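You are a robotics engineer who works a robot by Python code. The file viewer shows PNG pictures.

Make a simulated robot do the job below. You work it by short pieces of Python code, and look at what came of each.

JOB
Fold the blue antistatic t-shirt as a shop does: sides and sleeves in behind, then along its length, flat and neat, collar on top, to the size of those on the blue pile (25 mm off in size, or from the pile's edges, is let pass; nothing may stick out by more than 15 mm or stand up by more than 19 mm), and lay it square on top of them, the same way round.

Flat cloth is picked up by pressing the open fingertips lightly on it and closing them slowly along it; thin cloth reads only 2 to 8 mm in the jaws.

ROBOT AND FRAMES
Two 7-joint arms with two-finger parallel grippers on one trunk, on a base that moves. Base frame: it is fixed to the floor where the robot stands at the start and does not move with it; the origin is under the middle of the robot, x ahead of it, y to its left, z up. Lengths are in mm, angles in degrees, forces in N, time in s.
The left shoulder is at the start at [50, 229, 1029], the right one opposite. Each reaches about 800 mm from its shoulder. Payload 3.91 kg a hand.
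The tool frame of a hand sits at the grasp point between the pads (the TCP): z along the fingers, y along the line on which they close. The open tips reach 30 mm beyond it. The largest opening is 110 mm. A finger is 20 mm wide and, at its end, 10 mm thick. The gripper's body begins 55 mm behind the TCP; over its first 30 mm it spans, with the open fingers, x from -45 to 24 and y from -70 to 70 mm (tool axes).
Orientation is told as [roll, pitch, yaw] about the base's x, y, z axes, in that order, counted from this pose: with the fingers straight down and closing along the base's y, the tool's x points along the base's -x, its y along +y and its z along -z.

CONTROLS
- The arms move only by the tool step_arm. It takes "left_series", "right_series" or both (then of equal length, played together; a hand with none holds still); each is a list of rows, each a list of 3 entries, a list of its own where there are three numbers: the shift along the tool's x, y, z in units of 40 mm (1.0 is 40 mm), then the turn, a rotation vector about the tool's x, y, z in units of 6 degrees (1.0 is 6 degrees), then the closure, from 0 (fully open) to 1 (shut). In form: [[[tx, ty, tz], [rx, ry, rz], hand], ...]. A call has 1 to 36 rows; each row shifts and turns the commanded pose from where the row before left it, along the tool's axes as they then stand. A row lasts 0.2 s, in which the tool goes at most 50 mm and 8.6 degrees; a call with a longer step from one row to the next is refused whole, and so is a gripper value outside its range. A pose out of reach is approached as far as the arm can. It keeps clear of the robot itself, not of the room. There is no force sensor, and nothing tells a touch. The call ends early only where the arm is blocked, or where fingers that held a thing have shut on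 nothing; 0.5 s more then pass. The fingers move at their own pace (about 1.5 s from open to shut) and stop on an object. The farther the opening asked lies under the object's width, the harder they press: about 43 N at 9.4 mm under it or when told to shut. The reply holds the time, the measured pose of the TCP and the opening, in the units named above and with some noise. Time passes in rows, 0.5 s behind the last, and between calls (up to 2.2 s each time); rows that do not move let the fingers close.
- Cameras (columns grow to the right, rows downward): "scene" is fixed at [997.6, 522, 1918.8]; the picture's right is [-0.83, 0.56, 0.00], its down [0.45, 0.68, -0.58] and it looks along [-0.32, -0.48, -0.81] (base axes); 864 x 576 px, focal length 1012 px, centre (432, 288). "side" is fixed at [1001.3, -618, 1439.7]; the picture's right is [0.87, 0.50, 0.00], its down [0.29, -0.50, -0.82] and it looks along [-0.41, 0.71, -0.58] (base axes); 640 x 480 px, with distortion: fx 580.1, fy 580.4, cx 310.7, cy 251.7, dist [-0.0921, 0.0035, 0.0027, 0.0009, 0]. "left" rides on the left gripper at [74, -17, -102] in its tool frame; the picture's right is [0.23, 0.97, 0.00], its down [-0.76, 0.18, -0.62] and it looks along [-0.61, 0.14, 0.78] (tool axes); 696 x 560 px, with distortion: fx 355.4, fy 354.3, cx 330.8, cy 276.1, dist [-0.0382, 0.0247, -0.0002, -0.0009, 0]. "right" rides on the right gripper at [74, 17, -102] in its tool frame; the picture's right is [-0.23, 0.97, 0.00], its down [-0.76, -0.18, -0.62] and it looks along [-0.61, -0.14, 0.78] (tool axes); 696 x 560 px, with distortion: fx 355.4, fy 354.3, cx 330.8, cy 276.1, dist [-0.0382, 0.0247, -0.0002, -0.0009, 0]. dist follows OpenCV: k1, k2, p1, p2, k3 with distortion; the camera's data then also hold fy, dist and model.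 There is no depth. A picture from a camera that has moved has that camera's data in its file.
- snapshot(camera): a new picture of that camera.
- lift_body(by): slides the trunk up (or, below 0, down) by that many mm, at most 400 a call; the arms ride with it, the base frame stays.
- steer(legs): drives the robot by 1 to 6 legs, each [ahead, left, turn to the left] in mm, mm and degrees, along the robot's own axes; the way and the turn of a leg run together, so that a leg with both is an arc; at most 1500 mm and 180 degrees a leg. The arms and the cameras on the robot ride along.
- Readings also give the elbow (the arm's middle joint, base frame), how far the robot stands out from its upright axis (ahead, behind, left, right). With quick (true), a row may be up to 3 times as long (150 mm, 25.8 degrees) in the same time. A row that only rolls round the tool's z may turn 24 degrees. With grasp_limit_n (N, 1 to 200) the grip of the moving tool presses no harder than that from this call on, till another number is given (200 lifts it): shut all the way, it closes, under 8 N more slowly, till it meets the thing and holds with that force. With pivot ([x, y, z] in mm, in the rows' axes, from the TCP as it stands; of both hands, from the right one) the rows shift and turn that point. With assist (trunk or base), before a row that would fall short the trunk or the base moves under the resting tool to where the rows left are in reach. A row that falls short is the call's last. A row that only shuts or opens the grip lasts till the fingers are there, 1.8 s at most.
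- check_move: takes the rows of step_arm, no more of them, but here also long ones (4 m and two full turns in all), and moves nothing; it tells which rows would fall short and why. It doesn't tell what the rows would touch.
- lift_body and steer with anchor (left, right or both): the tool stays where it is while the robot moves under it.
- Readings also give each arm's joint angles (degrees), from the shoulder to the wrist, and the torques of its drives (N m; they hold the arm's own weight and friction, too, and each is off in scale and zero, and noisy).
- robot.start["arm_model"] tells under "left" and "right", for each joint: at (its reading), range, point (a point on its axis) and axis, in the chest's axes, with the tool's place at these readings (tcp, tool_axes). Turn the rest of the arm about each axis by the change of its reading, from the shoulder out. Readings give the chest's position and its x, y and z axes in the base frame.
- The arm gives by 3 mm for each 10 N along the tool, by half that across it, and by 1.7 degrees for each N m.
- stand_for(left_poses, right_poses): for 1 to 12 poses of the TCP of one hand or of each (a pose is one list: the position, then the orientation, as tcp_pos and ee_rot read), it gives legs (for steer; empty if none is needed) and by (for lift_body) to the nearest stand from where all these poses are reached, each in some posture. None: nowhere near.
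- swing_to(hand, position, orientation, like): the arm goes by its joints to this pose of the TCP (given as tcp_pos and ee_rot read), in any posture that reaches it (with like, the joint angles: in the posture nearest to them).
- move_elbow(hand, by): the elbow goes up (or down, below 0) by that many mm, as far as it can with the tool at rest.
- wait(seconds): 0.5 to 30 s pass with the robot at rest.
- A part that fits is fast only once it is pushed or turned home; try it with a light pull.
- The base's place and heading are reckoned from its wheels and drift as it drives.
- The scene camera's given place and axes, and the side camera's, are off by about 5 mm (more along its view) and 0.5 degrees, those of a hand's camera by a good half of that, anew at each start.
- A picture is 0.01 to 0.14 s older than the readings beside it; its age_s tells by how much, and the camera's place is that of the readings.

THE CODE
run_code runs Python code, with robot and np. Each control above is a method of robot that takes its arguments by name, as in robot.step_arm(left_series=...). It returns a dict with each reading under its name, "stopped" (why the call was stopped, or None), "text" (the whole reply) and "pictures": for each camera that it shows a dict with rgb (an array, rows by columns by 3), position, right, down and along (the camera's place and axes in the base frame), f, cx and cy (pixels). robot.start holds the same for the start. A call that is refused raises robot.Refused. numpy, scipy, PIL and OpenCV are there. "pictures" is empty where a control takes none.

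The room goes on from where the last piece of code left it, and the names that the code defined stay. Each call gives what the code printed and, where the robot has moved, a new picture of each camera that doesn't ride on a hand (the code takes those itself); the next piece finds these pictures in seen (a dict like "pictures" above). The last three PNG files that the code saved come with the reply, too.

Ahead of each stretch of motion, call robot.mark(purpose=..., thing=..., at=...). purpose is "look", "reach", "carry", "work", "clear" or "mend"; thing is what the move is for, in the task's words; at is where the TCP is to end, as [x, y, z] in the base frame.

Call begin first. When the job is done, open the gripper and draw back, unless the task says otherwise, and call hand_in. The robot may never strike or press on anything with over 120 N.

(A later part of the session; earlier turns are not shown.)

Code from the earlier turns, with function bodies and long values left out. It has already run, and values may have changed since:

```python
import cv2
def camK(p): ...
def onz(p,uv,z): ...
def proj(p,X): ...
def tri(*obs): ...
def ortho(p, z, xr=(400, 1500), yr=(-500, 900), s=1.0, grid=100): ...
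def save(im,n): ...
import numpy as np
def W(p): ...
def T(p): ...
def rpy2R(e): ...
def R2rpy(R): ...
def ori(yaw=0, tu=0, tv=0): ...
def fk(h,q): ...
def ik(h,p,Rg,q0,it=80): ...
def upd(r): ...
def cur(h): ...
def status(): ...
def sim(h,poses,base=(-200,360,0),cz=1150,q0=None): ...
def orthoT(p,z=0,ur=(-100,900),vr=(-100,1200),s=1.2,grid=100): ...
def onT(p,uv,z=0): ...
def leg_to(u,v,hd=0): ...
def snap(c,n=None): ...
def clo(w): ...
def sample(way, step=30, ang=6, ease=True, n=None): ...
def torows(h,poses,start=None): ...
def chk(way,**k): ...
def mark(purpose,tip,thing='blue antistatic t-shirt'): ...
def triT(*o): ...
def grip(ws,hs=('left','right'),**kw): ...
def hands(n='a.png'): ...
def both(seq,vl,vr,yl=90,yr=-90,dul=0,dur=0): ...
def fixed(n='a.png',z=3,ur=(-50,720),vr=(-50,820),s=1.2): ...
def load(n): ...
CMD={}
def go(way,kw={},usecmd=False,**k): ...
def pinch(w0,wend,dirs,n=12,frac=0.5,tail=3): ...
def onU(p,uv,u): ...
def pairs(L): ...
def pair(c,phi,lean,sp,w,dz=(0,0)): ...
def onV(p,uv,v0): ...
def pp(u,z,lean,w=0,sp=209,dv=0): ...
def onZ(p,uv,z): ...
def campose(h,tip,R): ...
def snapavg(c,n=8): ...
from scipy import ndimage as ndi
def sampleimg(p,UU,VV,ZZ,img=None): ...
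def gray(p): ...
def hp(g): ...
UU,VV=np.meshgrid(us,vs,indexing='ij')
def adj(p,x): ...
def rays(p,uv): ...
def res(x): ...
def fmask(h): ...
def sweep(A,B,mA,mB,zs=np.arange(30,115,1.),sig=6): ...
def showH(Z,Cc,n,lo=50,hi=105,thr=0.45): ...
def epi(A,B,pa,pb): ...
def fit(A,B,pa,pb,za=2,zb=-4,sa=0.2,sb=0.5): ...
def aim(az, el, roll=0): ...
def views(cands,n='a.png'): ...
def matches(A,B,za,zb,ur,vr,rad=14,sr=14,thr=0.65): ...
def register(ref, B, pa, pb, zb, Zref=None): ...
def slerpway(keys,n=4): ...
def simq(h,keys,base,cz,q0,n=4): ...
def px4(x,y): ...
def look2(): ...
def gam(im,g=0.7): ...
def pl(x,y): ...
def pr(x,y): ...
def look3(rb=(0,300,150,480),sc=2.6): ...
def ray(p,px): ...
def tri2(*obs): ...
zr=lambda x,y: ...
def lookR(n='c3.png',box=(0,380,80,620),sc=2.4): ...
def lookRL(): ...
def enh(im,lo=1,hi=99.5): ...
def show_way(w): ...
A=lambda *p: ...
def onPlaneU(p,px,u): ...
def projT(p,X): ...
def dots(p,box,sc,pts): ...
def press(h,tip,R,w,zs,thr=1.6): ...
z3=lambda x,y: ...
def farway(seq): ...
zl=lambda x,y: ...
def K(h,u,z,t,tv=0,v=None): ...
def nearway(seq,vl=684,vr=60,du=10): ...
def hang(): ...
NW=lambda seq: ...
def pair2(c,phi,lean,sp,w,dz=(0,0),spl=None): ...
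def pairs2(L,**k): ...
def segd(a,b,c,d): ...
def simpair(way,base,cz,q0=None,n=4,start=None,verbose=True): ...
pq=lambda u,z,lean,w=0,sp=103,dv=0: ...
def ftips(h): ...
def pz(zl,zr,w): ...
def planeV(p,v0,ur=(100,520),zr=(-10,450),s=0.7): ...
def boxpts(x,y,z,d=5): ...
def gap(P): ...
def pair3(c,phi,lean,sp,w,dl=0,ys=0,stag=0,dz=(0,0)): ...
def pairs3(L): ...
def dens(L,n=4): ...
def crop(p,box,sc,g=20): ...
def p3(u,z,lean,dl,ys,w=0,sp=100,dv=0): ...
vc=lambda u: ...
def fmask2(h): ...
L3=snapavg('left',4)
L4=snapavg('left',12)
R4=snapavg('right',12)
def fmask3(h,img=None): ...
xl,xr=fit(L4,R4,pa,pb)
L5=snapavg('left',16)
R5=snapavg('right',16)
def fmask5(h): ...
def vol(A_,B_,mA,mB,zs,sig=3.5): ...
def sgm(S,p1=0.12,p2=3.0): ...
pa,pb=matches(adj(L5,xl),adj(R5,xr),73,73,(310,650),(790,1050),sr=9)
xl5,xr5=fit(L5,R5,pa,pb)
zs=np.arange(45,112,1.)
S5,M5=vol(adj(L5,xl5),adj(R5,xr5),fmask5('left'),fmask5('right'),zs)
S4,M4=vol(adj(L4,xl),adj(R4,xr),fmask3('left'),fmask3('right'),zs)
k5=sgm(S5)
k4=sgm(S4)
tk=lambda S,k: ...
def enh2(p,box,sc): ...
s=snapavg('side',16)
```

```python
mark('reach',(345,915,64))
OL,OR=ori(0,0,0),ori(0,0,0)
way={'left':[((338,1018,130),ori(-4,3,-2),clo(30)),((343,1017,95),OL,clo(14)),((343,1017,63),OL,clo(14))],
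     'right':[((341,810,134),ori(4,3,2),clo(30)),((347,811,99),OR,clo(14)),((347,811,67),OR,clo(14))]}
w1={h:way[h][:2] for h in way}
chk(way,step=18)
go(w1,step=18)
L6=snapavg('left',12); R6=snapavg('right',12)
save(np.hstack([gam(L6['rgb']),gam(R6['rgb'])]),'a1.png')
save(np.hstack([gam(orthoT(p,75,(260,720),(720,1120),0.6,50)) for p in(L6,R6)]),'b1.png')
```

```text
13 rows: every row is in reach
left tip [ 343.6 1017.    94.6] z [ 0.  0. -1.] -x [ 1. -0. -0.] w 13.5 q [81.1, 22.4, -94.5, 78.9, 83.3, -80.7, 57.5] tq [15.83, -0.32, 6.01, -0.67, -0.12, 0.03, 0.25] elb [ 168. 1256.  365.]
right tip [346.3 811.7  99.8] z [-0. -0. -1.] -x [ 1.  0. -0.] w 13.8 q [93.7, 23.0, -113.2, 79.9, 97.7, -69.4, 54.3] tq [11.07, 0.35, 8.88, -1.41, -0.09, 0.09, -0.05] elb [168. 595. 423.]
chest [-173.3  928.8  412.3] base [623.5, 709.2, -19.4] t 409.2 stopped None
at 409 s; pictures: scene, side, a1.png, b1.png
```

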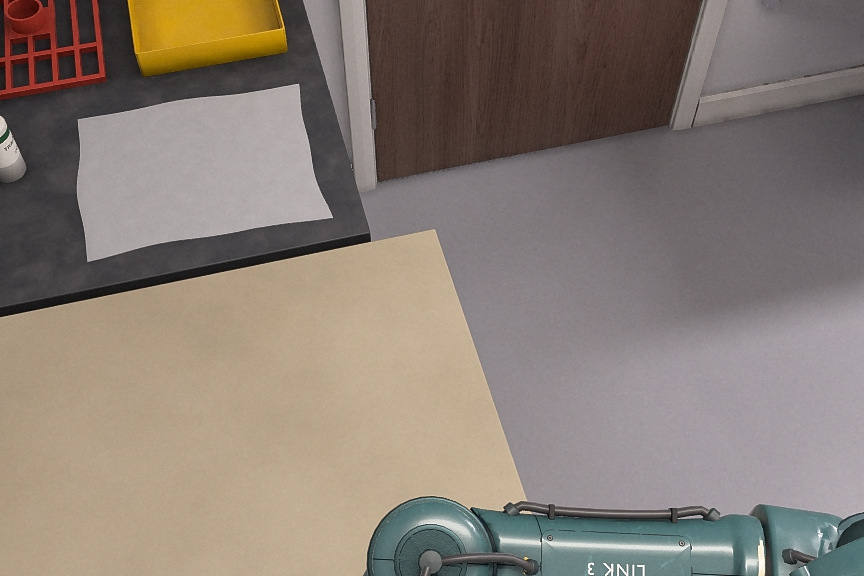

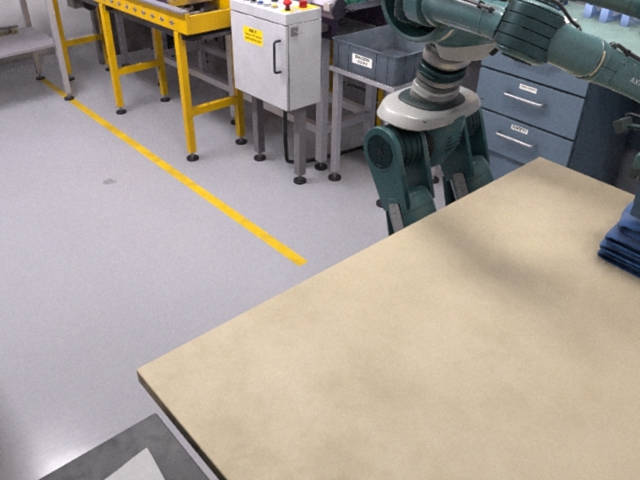

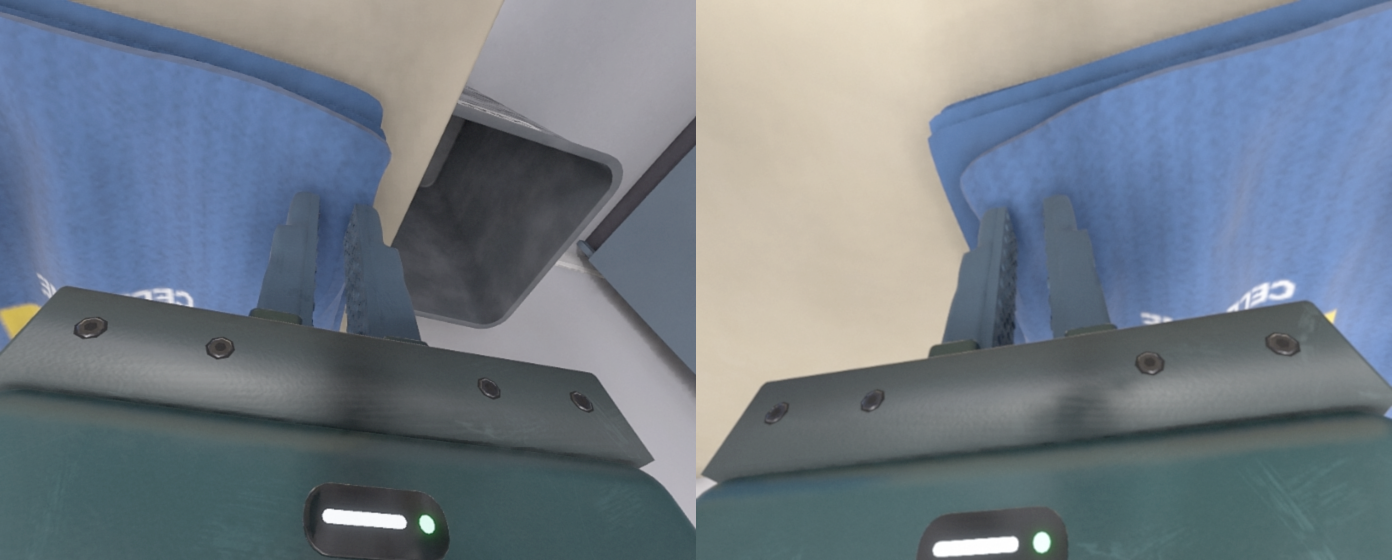

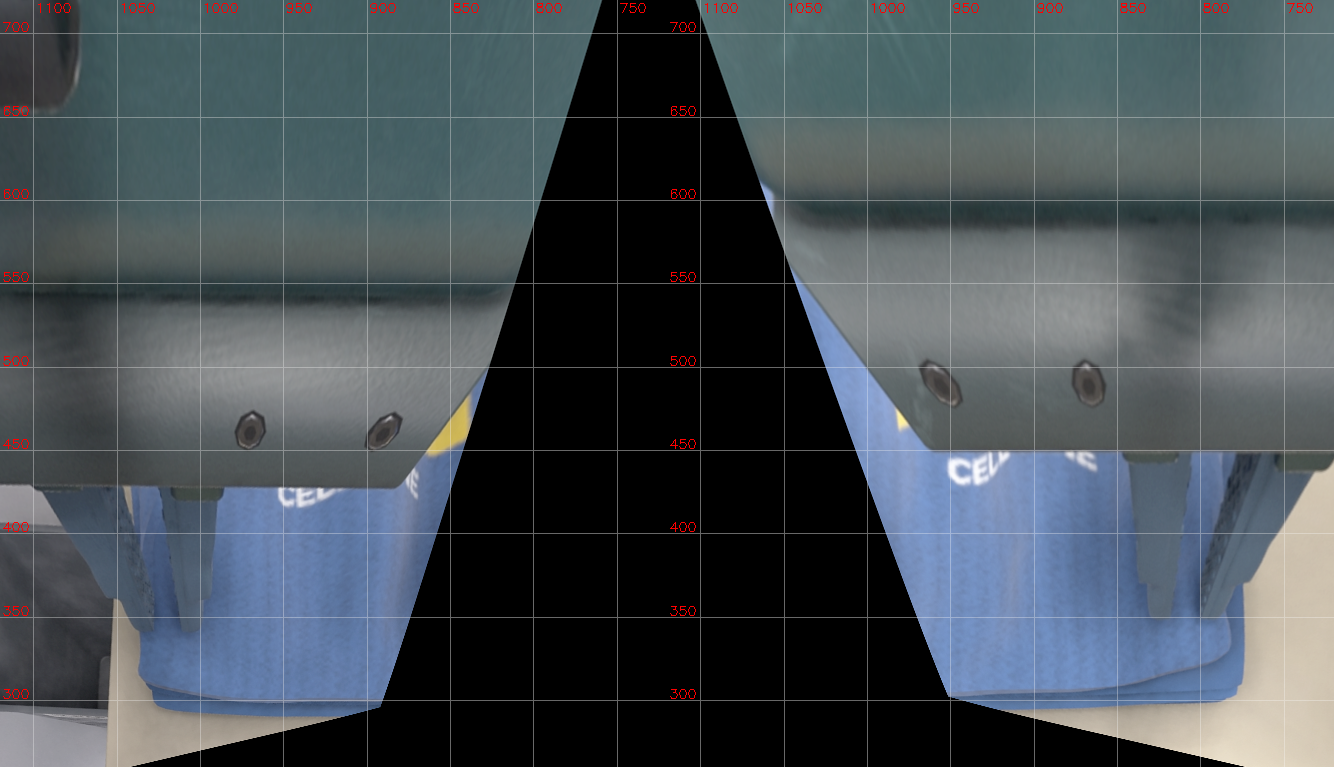

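```python
mark('work',(335,915,64))
go({'left':[((343,1016,62.5),OL,clo(14))],'right':[((347,809,66.5),OR,clo(14))]},step=10)
print([round(cur(h)[0][2]-CMD[h][0][2],1) for h in('left','right')])
a,b=snapavg('left',4),snapavg('right',4); save(np.hstack([gam(a['rgb']),gam(b['rgb'])]),'a2.png')
```

```text
left tip [ 342.5 1015.8   63.7] z [ 0.  0. -1.] -x [ 1. -0.  0.] w 13.7 q [77.9, 21.3, -95.4, 76.6, 81.1, -78.0, 56.8] tq [14.88, -0.07, 5.15, -0.34, -0.07, 0.21, 0.27] elb [ 167. 1250.  349.]
right tip [347.5 809.9  69.4] z [ 0.  0. -1.] -x [ 1. -0. -0.] w 13.7 q [90.0, 22.2, -113.7, 77.4, 95.6, -66.9, 54.0] tq [9.41, 0.78, 5.96, -0.77, -0.21, 0.14, 0.04] elb [169. 598. 405.]
chest [-174.4  929.   412.6] base [623.5, 709.2, -19.4] t 410.6 stopped None
[np.float64(1.2), np.float64(2.9)]
at 411 s; pictures: scene, side, a2.png
```

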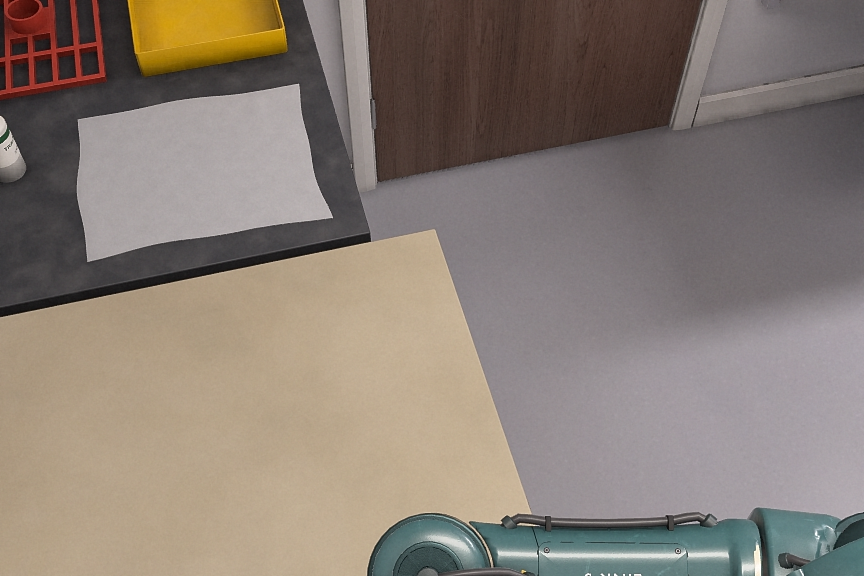

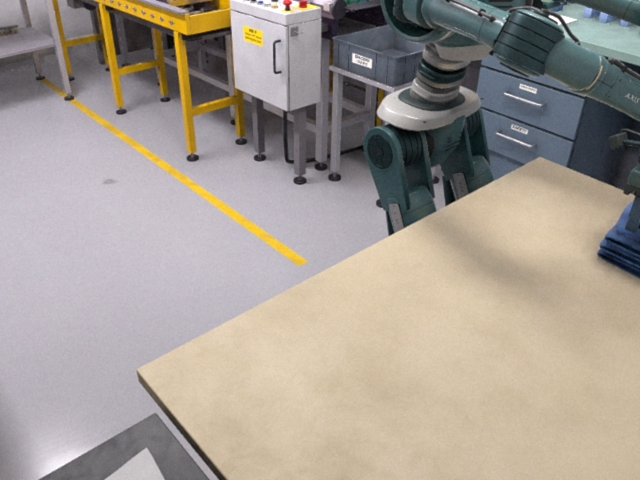

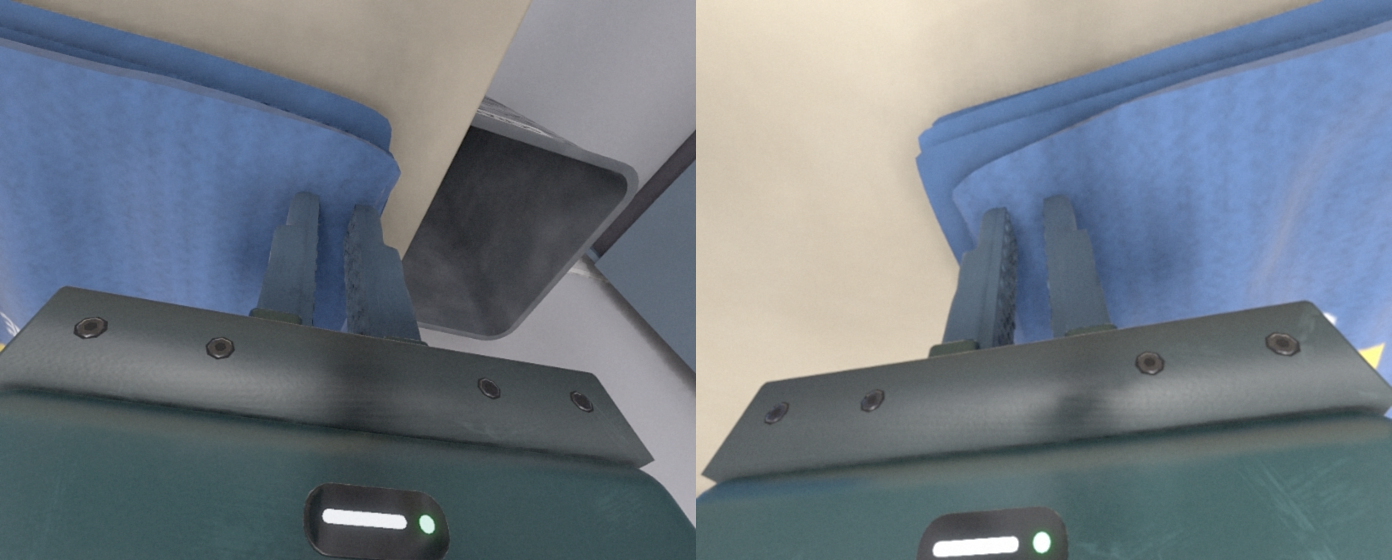

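```python
s0=snapavg('side',8)
go({'left':[((334,1018,62.3),OL,clo(14))],'right':[((344,807.5,68),OR,clo(14))],} if False else
   {'left':[((341,1016.5,62.3),OL,clo(14)),((334,1018,62.3),OL,clo(14))],'right':[((344,807.5,68),OR,clo(14)),((333,803,68),OR,clo(14))]},step=4,usecmd=True)
print([round(cur(h)[0][2]-CMD[h][0][2],1) for h in('left','right')])
a,b=snapavg('left',4),snapavg('right',4); save(np.hstack([gam(a['rgb']),gam(b['rgb'])]),'a3.png')
s1_=snapavg('side',8); save(np.hstack([crop(s0,(180,290,590,640),7),crop(s1_,(180,290,590,640),7)]),'b3.png')
```

```text
left tip [ 334.5 1017.8   63.4] z [ 0. -0. -1.] -x [ 1. -0.  0.] w 13.5 q [77.8, 22.7, -95.5, 79.6, 80.5, -78.0, 58.5] tq [13.78, -0.09, 4.62, -0.17, 0.16, -0.22, 0.21] elb [ 164. 1258.  348.]
right tip [335.6 804.1  69.7] z [ 0.01  0.01 -1.  ] -x [ 1.   -0.    0.01] w 13.8 q [90.7, 24.8, -114.1, 82.2, 93.9, -66.1, 56.5] tq [9.16, 0.91, 5.72, 0.41, 0.33, -0.51, 0.01] elb [165. 585. 408.]
chest [-173.4  929.1  412.3] base [623.5, 709.2, -19.4] t 412.0 stopped None
[np.float64(1.1), np.float64(1.7)]
at 413 s; pictures: scene, side, a3.png, b3.png
```

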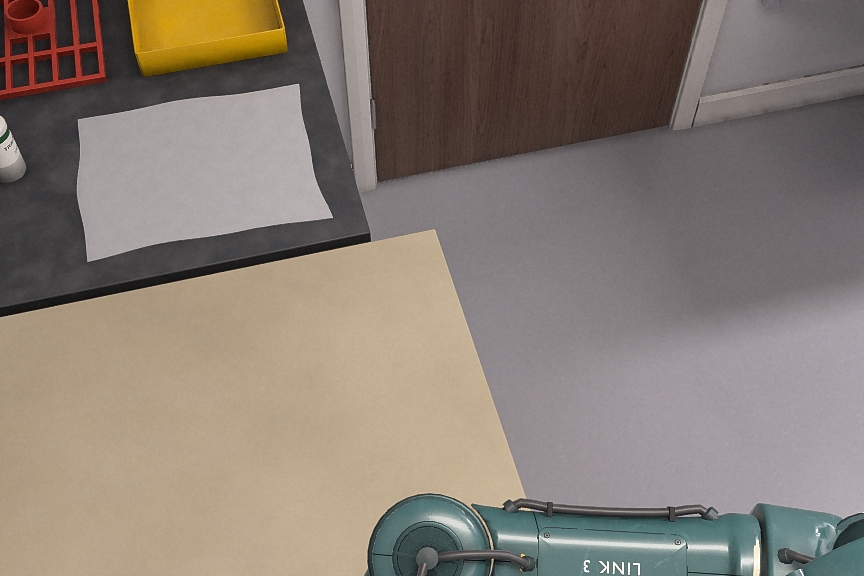

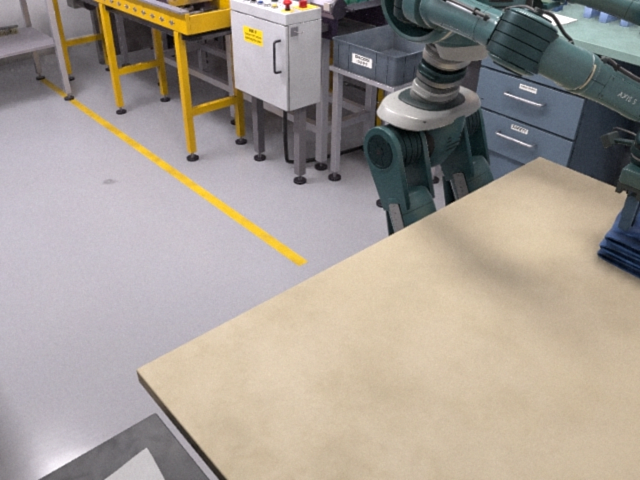

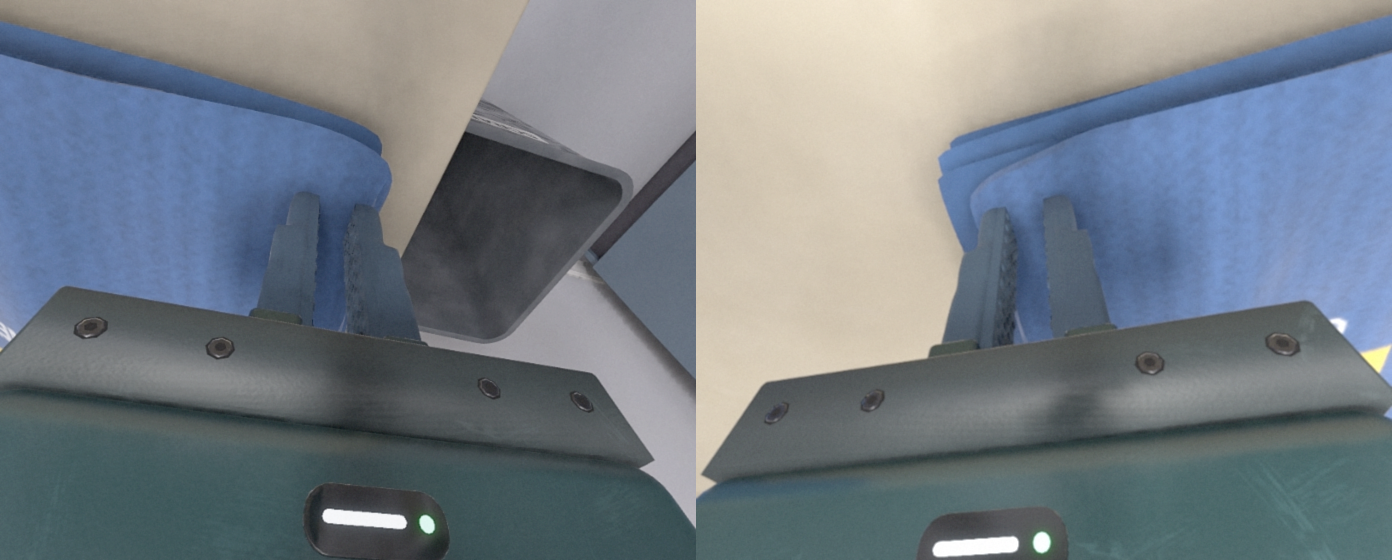

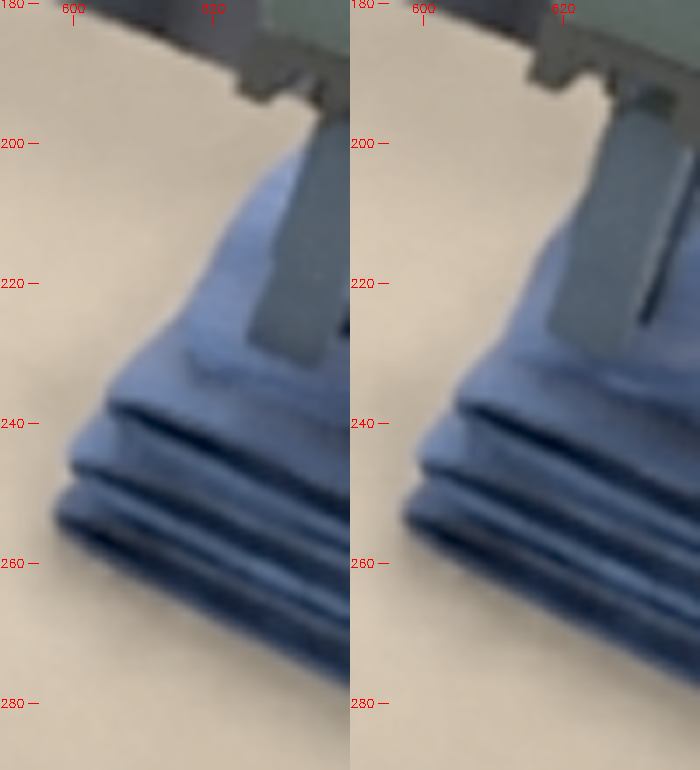

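```python
mark('reach',(455,913,65))
way={'left':[((336,1018,100),ori(0,3,0),clo(14)),((395,1016,150),ori(-8,20,0),clo(14))],'right':[((335,803,105),ori(0,3,0),clo(14)),((395,810,155),ori(8,20,0),clo(14))]}
go(way,step=18,usecmd=True)
L7=snapavg('left',16); R7=snapavg('right',16)
save(np.hstack([gam(L7['rgb']),gam(R7['rgb'])]),'a4.png')
save(np.hstack([gam(orthoT(p,75,(260,720),(720,1120),0.6,50)) for p in(adj(L7,xl5),adj(R7,xr5))]),'b4.png')
```

```text
left tip [ 395.  1015.9  150.8] z [ 0.35  0.   -0.94] -x [ 0.93 -0.14  0.34] w 13.5 q [86.4, 25.5, -94.9, 88.0, 68.2, -74.9, 58.7] tq [15.82, 0.22, 6.3, -0.93, -0.29, 0.09, 0.25] elb [ 166. 1271.  392.]
right tip [395.3 809.6 154.9] z [ 0.35  0.   -0.94] -x [0.93 0.13 0.34] w 13.8 q [100.6, 26.7, -114.3, 89.8, 80.5, -61.6, 59.4] tq [10.8, -0.07, 9.3, -1.25, -0.27, 0.07, -0.04] elb [156. 576. 457.]
chest [-173.2  929.   412.3] base [623.5, 709.2, -19.4] t 414.6 stopped None
at 415 s; pictures: scene, side, a4.png, b4.png
```

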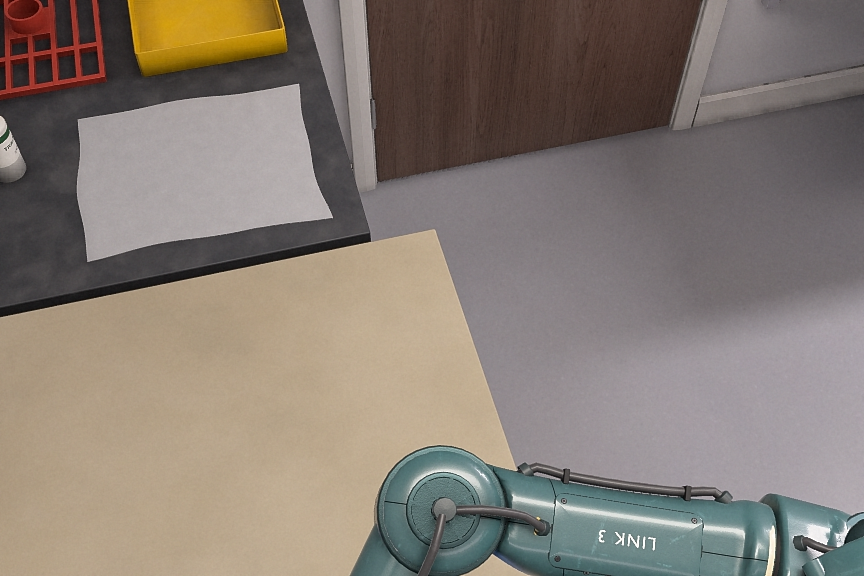

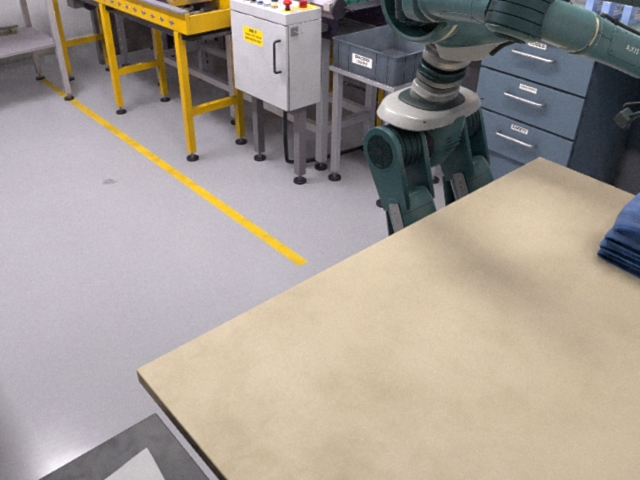

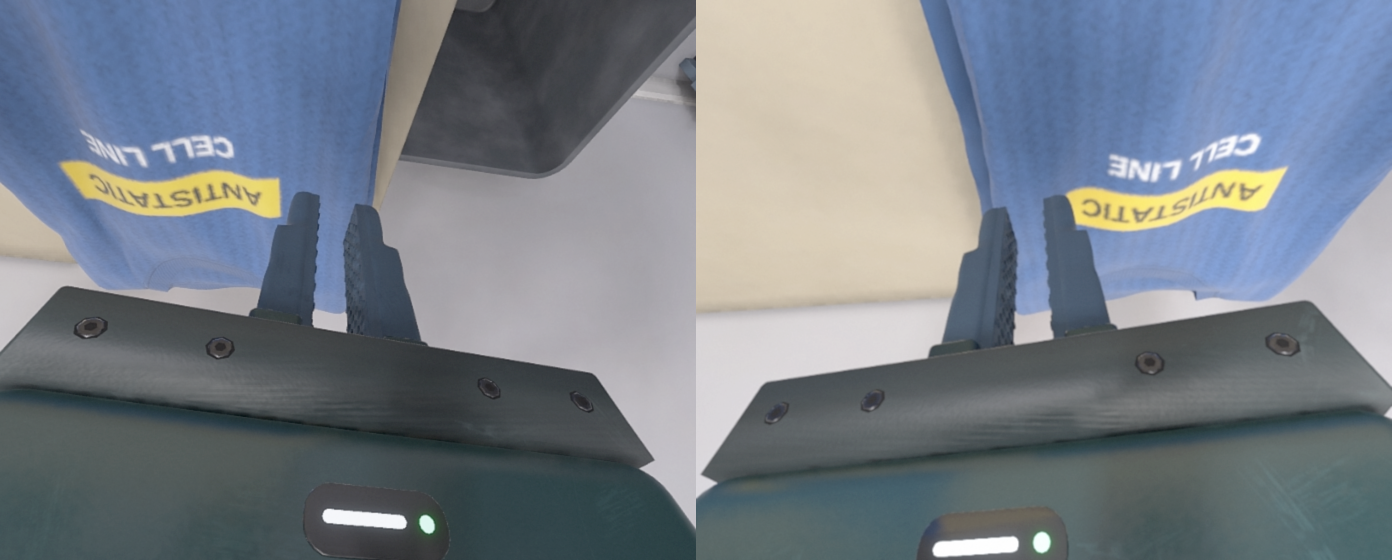

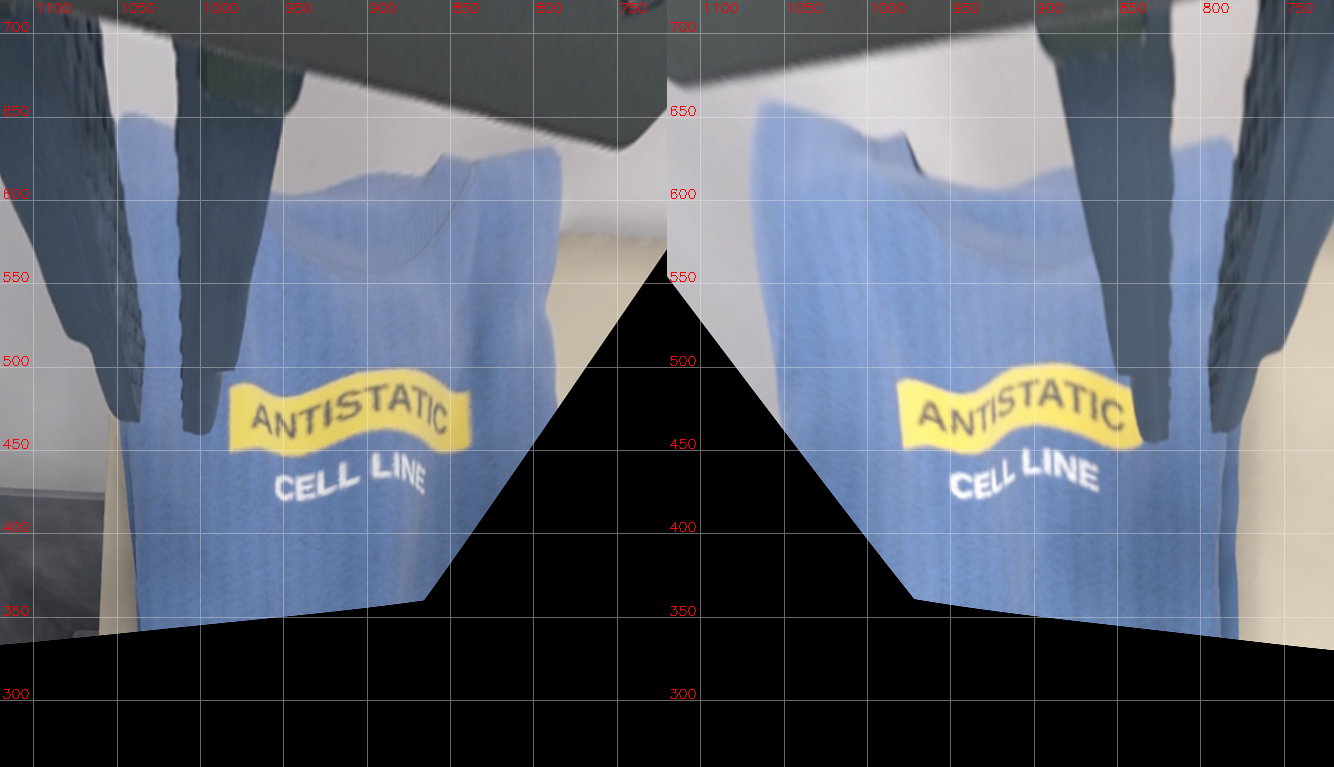

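```python
def fmask14(h):
    m=np.ones((560,696),np.uint8)
    pl=np.array([(0,340),(60,282),(245,305),(256,300),(270,222),(284,220),(292,188),(323,190),(319,318),(341,322),(338,240),(352,200),(380,202),(388,240),(402,246),(424,336),(600,368),(696,440),(696,560),(0,560)])
    pr=np.array([(0,440),(62,378),(228,348),(244,340),(262,248),(276,245),(286,204),(318,204),(326,250),(322,336),(349,330),(343,194),(378,192),(386,226),(398,228),(414,322),(615,297),(696,400),(696,560),(0,560)])
    cv2.fillPoly(m,[pl if h=='left' else pr],0); return m.astype(np.float32)
pa,pb=matches(adj(L7,xl5),adj(R7,xr5),74,74,(370,640),(850,990),sr=11); print(len(pa))
xl7,xr7=fit(L7,R7,pa,pb)
S7,M7=vol(adj(L7,xl7),adj(R7,xr7),fmask14('left'),fmask14('right'),zs); k7=sgm(S7)
S7b,_=vol(adj(L7,xl5),adj(R7,xr5),fmask14('left'),fmask14('right'),zs); k7b=sgm(S7b)
save(np.hstack([showH(zs[k7],tk(S7,k7),None,thr=0.2),showH(zs[k7b],tk(S7b,k7b),None,thr=0.2)]),'a5.png')
```

```text
60
[ 0.05  0.07  0.23 -0.12 -0.03  3.9  -0.53 -0.14 -1.08  0.28  0.07 -8.28] 0.27472422593887436
at 415 s; pictures: a5.png
```

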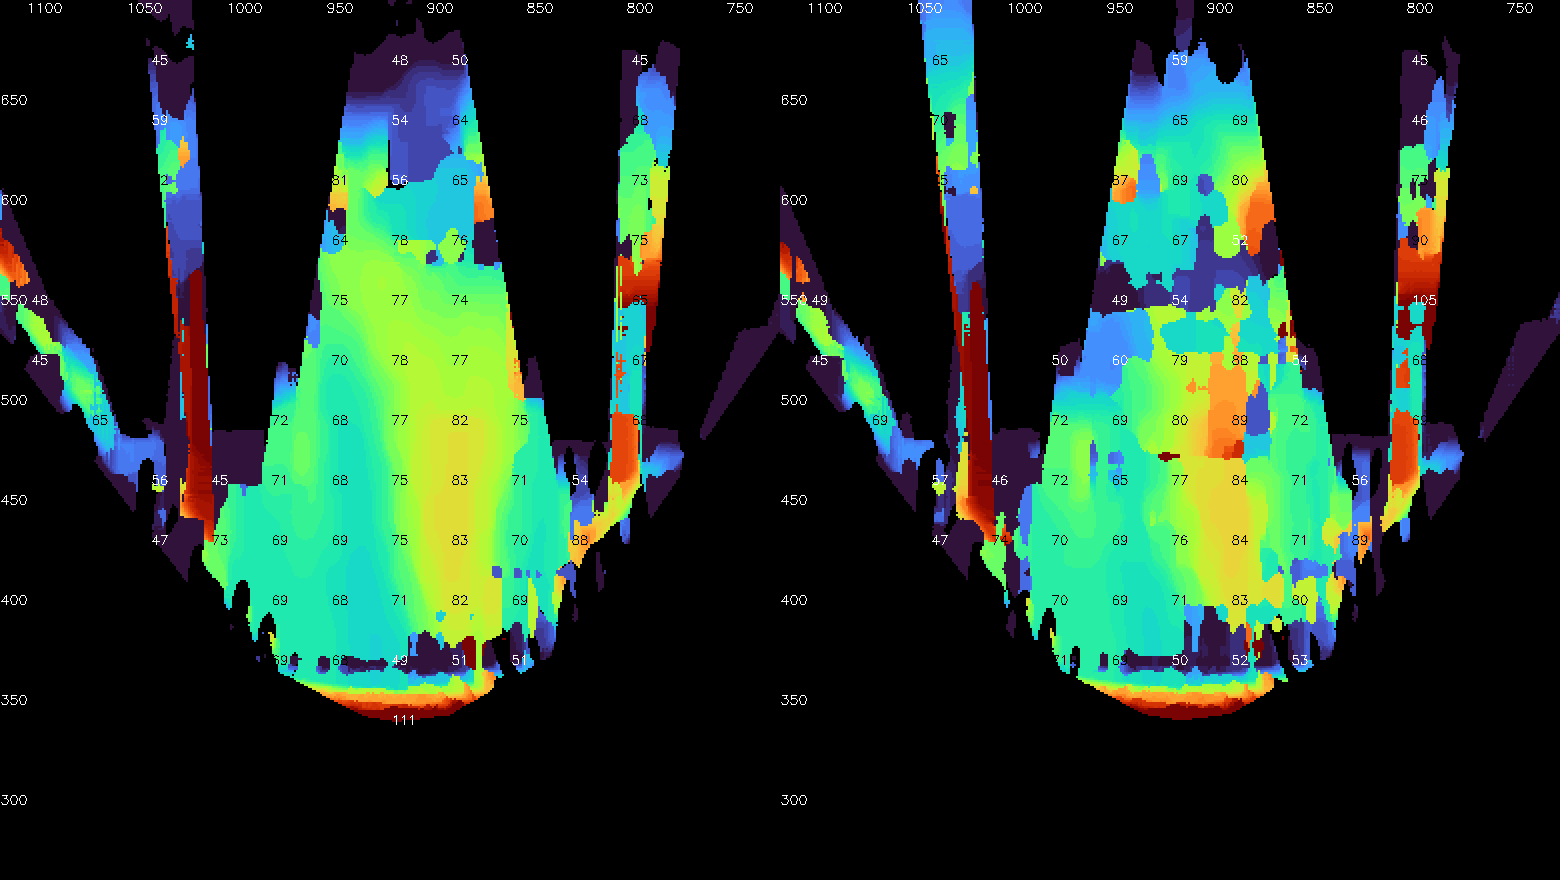

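```python
mark('reach',(592,1022,76))
OL2,OR2=ori(-4,42,0),ori(4,25,0)
way={'left':[((592,1023,172),OL2,clo(16))],'right':[((497,812,172),OR2,clo(14))]}
chk(way,step=24)
go(way,step=24)
r=upd(robot.lift_body(by=-72)); status()
L8=snapavg('left',10); R8=snapavg('right',10)
save(np.hstack([gam(L8['rgb']),gam(R8['rgb'])]),'a6.png')
```

```text
10 rows: every row is in reach
left tip [ 591.9 1023.6  170.8] z [ 0.67 -0.   -0.74] -x [ 0.74 -0.07  0.67] w 16.5 q [83.4, 6.4, -93.5, 39.3, 60.2, -49.1, 42.1] tq [18.43, -0.37, 3.65, -1.09, -0.49, 0.51, 0.31] elb [ 186. 1171.  376.]
right tip [497.1 811.8 171.2] z [ 0.42  0.   -0.91] -x [0.9  0.07 0.42] w 13.8 q [96.1, 16.9, -110.7, 62.8, 84.7, -58.6, 46.5] tq [12.52, 0.67, 8.24, -1.99, -0.39, 0.32, 0.0] elb [176. 626. 438.]
chest [-173.2  929.   412.7] base [623.5, 709.2, -19.4] t 417.3 stopped None
left tip [ 592.  1023.3   99.5] z [ 0.67 -0.   -0.74] -x [ 0.74 -0.07  0.67] w 16.5 q [83.4, 6.4, -93.5, 39.2, 60.2, -49.1, 42.1] tq [18.09, -1.04, 3.98, -1.75, -0.45, 0.54, 0.19] elb [ 186. 1170.  304.]
right tip [497.5 811.5 100. ] z [ 0.42  0.   -0.91] -x [0.9  0.07 0.42] w 13.8 q [96.6, 16.6, -111.6, 62.5, 85.6, -58.1, 46.4] tq [11.77, 0.32, 7.85, -2.02, -0.43, 0.35, 0.03] elb [177. 627. 368.]
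chest [-173.6  928.7  340.6] base [623.5, 709.2, -19.4] t 418.8 stopped None
at 419 s; pictures: scene, side, a6.png
```

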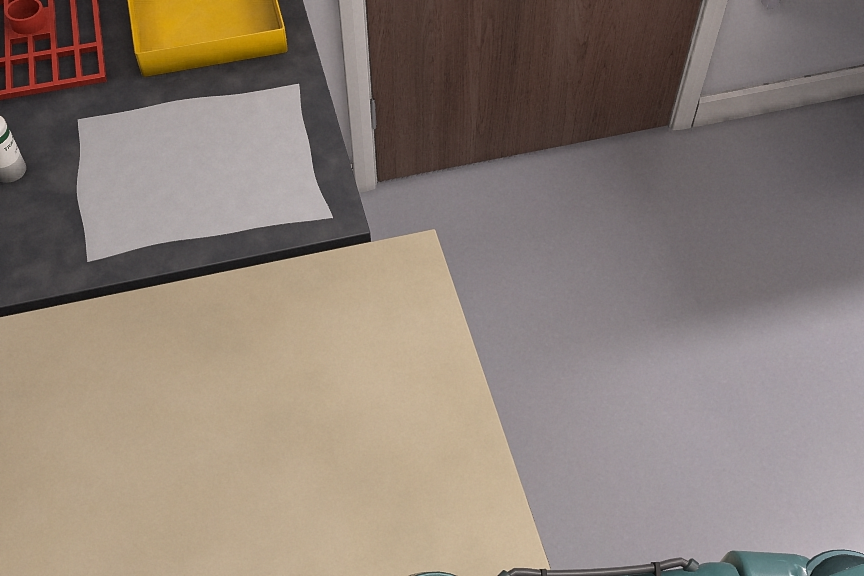

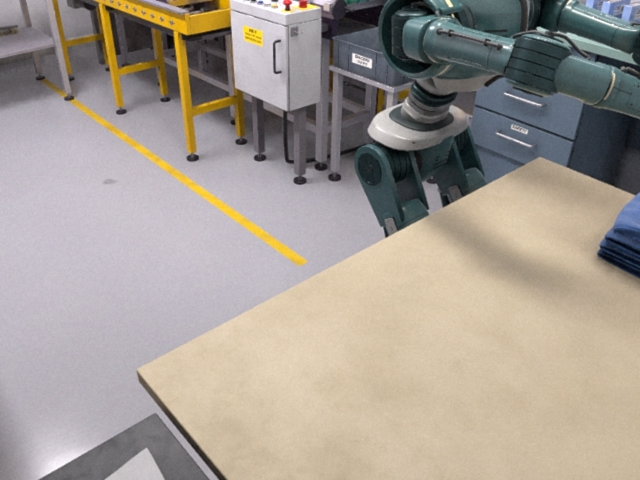

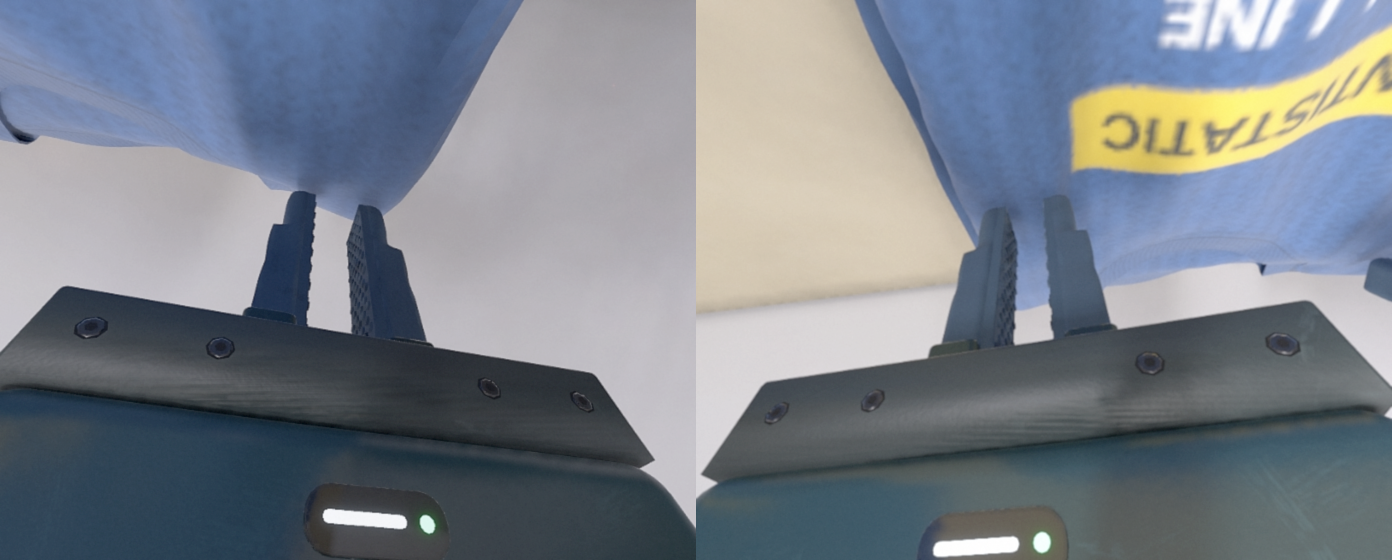

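```python
mark('work',(595,1026,72))
go({'left':[((597,1026,75),OL2,clo(16))],'right':[((497,810,76),OR2,clo(14))]},step=8)
print([round(cur(h)[0][2]-CMD[h][0][2],1) for h in('left','right')])
a,b=snapavg('left',4),snapavg('right',4); save(np.hstack([gam(a['rgb']),gam(b['rgb'])]),'a7.png')
```

```text
left tip [ 596.3 1026.1   75.1] z [ 0.67  0.   -0.74] -x [ 0.74 -0.07  0.67] w 15.5 q [80.8, 4.0, -93.2, 33.7, 59.8, -46.0, 39.8] tq [18.56, -0.62, 3.15, -1.13, -0.34, 0.37, 0.22] elb [ 184. 1158.  290.]
right tip [496.9 810.6  76.2] z [ 0.42 -0.   -0.91] -x [0.9  0.07 0.42] w 13.8 q [94.2, 16.1, -112.1, 61.7, 83.7, -56.5, 47.1] tq [11.82, 0.95, 7.34, -1.6, -0.21, 0.15, -0.02] elb [178. 630. 355.]
chest [-173.6  928.7  340.7] base [623.5, 709.2, -19.4] t 420.3 stopped None
[np.float64(0.1), np.float64(0.2)]
at 420 s; pictures: scene, side, a7.png
```

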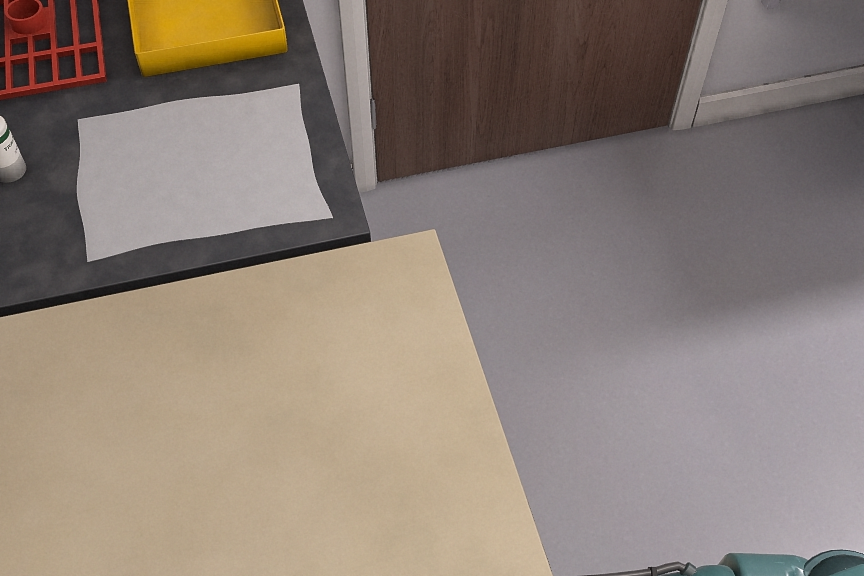

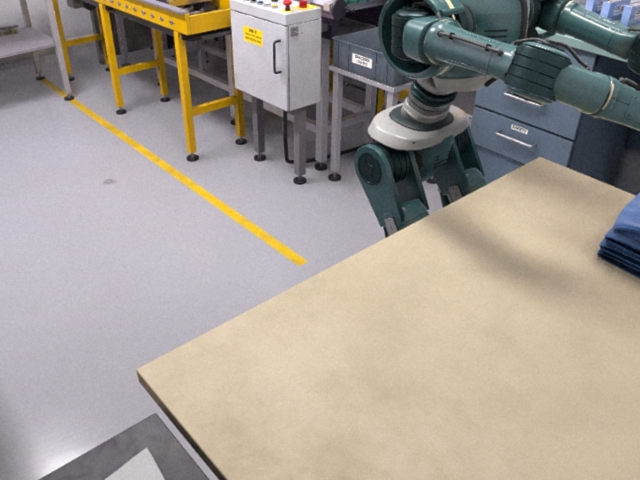

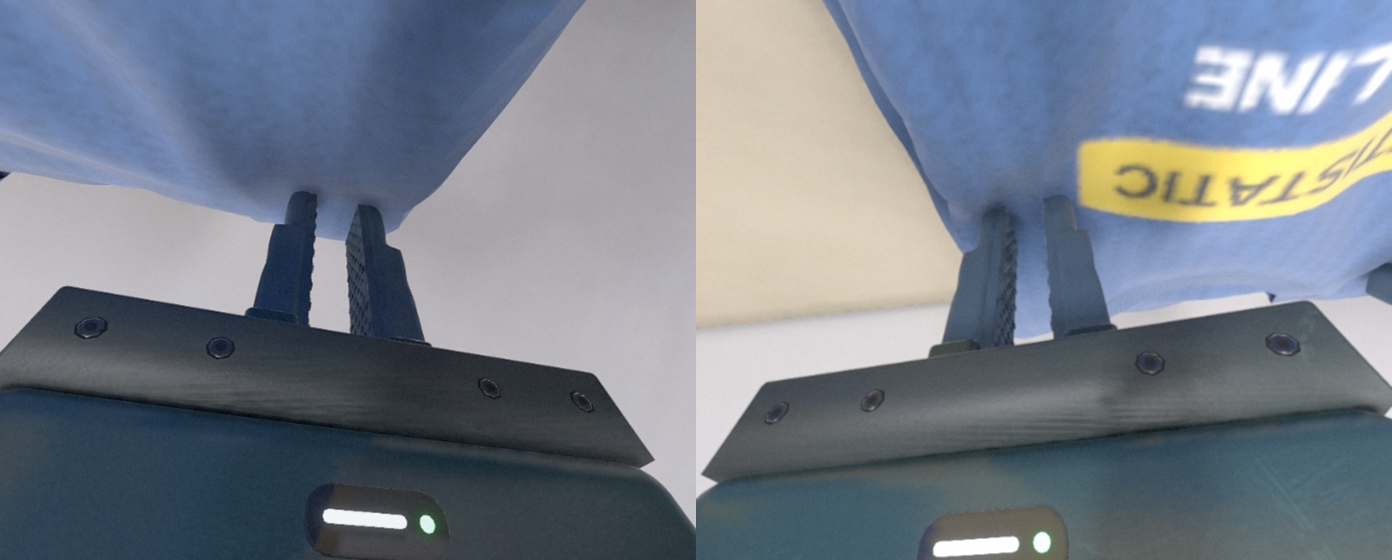

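```python
go({'left':[((597,1026,69),OL2,clo(16))],'right':[((497,810,72),OR2,clo(14))]},step=8,usecmd=True,ease=False)
print([round(cur(h)[0][2]-CMD[h][0][2],1) for h in('left','right')])
a,b=snapavg('left',4),snapavg('right',4); save(np.hstack([gam(a['rgb']),gam(b['rgb'])]),'a8.png')
```

```text
left tip [ 596.9 1025.4   70. ] z [ 0.67  0.   -0.74] -x [ 0.74 -0.07  0.67] w 15.5 q [80.2, 3.3, -93.1, 32.2, 59.8, -45.3, 39.2] tq [17.79, -0.11, 2.7, -1.0, -0.33, 0.35, 0.21] elb [ 184. 1154.  287.]
right tip [497.1 810.7  73.5] z [ 0.42 -0.   -0.91] -x [0.9  0.07 0.42] w 13.8 q [93.8, 16.1, -112.1, 61.6, 83.4, -56.2, 47.2] tq [10.11, 0.34, 6.28, -1.7, -0.2, 0.04, 0.03] elb [178. 630. 353.]
chest [-174.1  928.8  340.8] base [623.5, 709.2, -19.4] t 421.0 stopped None
[np.float64(1.0), np.float64(1.5)]
at 421 s; pictures: scene, side, a8.png
```

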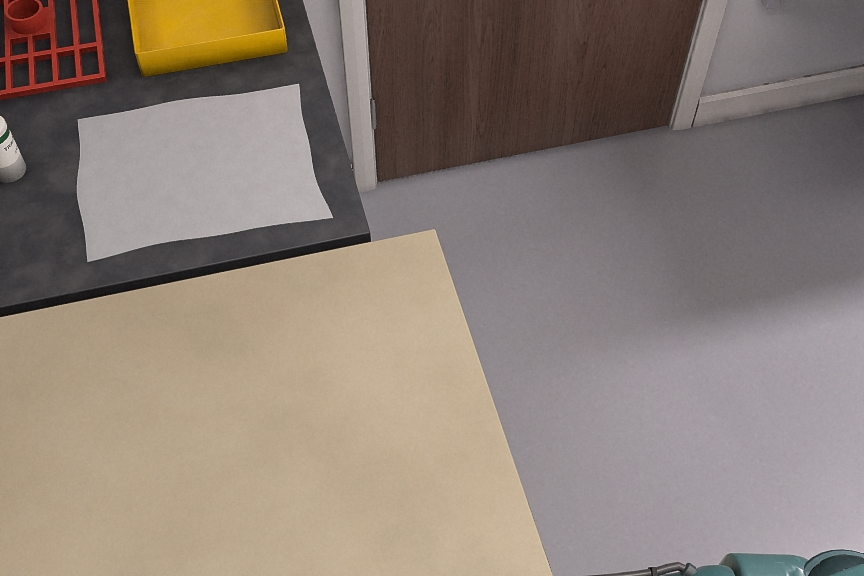

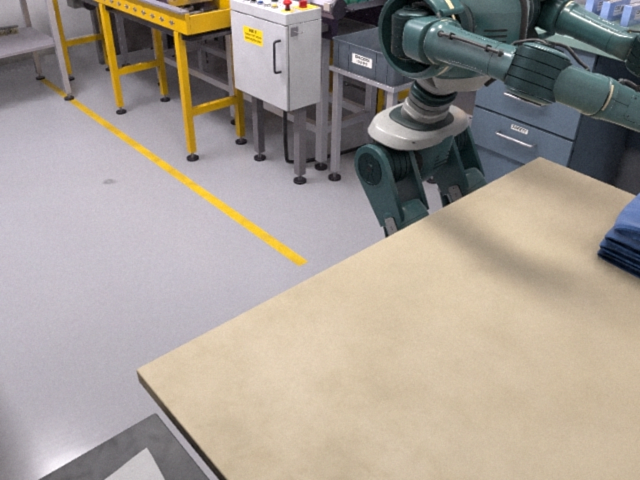

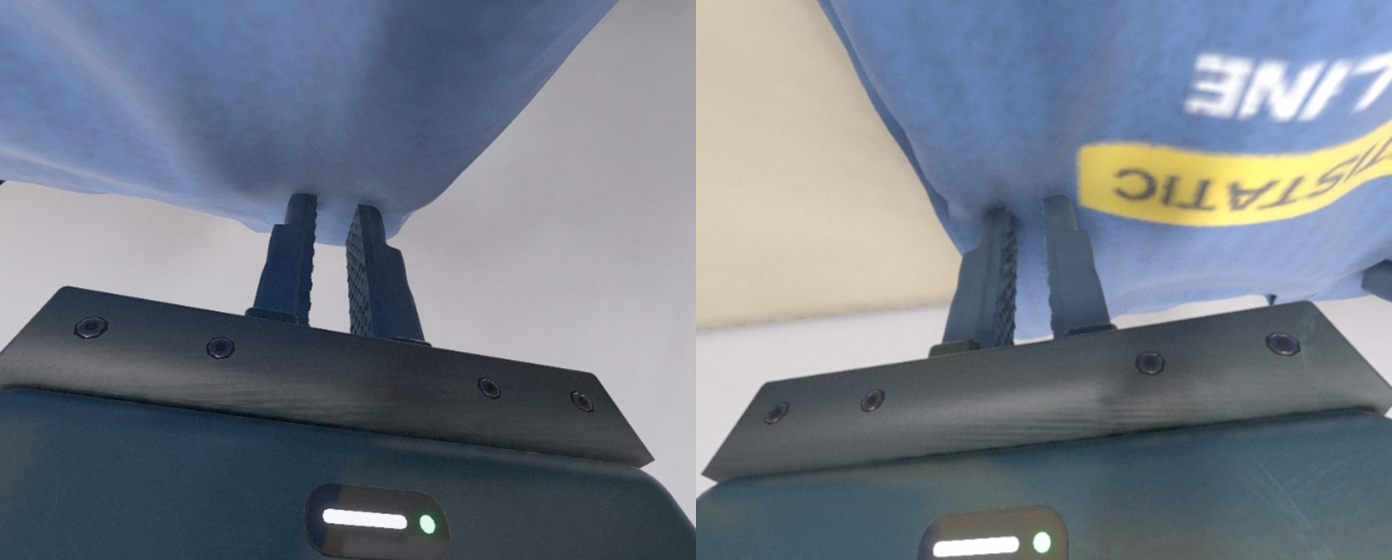

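```python
go({'left':[((597,1026,67.5),OL2,clo(16))],'right':[((497,800.5,72),OR2,clo(14))]},step=2.5,usecmd=True)
print([round(cur(h)[0][2]-CMD[h][0][2],1) for h in('left','right')])
a,b=snapavg('left',4),snapavg('right',4); save(np.hstack([gam(a['rgb']),gam(b['rgb'])]),'a9.png')
```

```text
left tip [ 596.6 1025.5   68.9] z [ 0.67  0.   -0.74] -x [ 0.74 -0.07  0.67] w 15.6 q [80.0, 3.3, -93.1, 32.3, 59.6, -45.1, 39.4] tq [16.74, -0.13, 2.53, -1.27, -0.25, 0.19, 0.22] elb [ 184. 1154.  286.]
right tip [496.5 802.8  73.9] z [ 0.42  0.   -0.91] -x [0.9  0.07 0.42] w 13.9 q [93.8, 17.4, -111.9, 62.4, 83.3, -55.9, 46.6] tq [10.85, 1.79, 5.94, -2.04, -0.5, -0.34, -0.12] elb [176. 623. 353.]
chest [-174.   928.8  340.7] base [623.5, 709.2, -19.4] t 422.3 stopped None
[np.float64(1.4), np.float64(1.9)]
at 422 s; pictures: scene, side, a9.png
```

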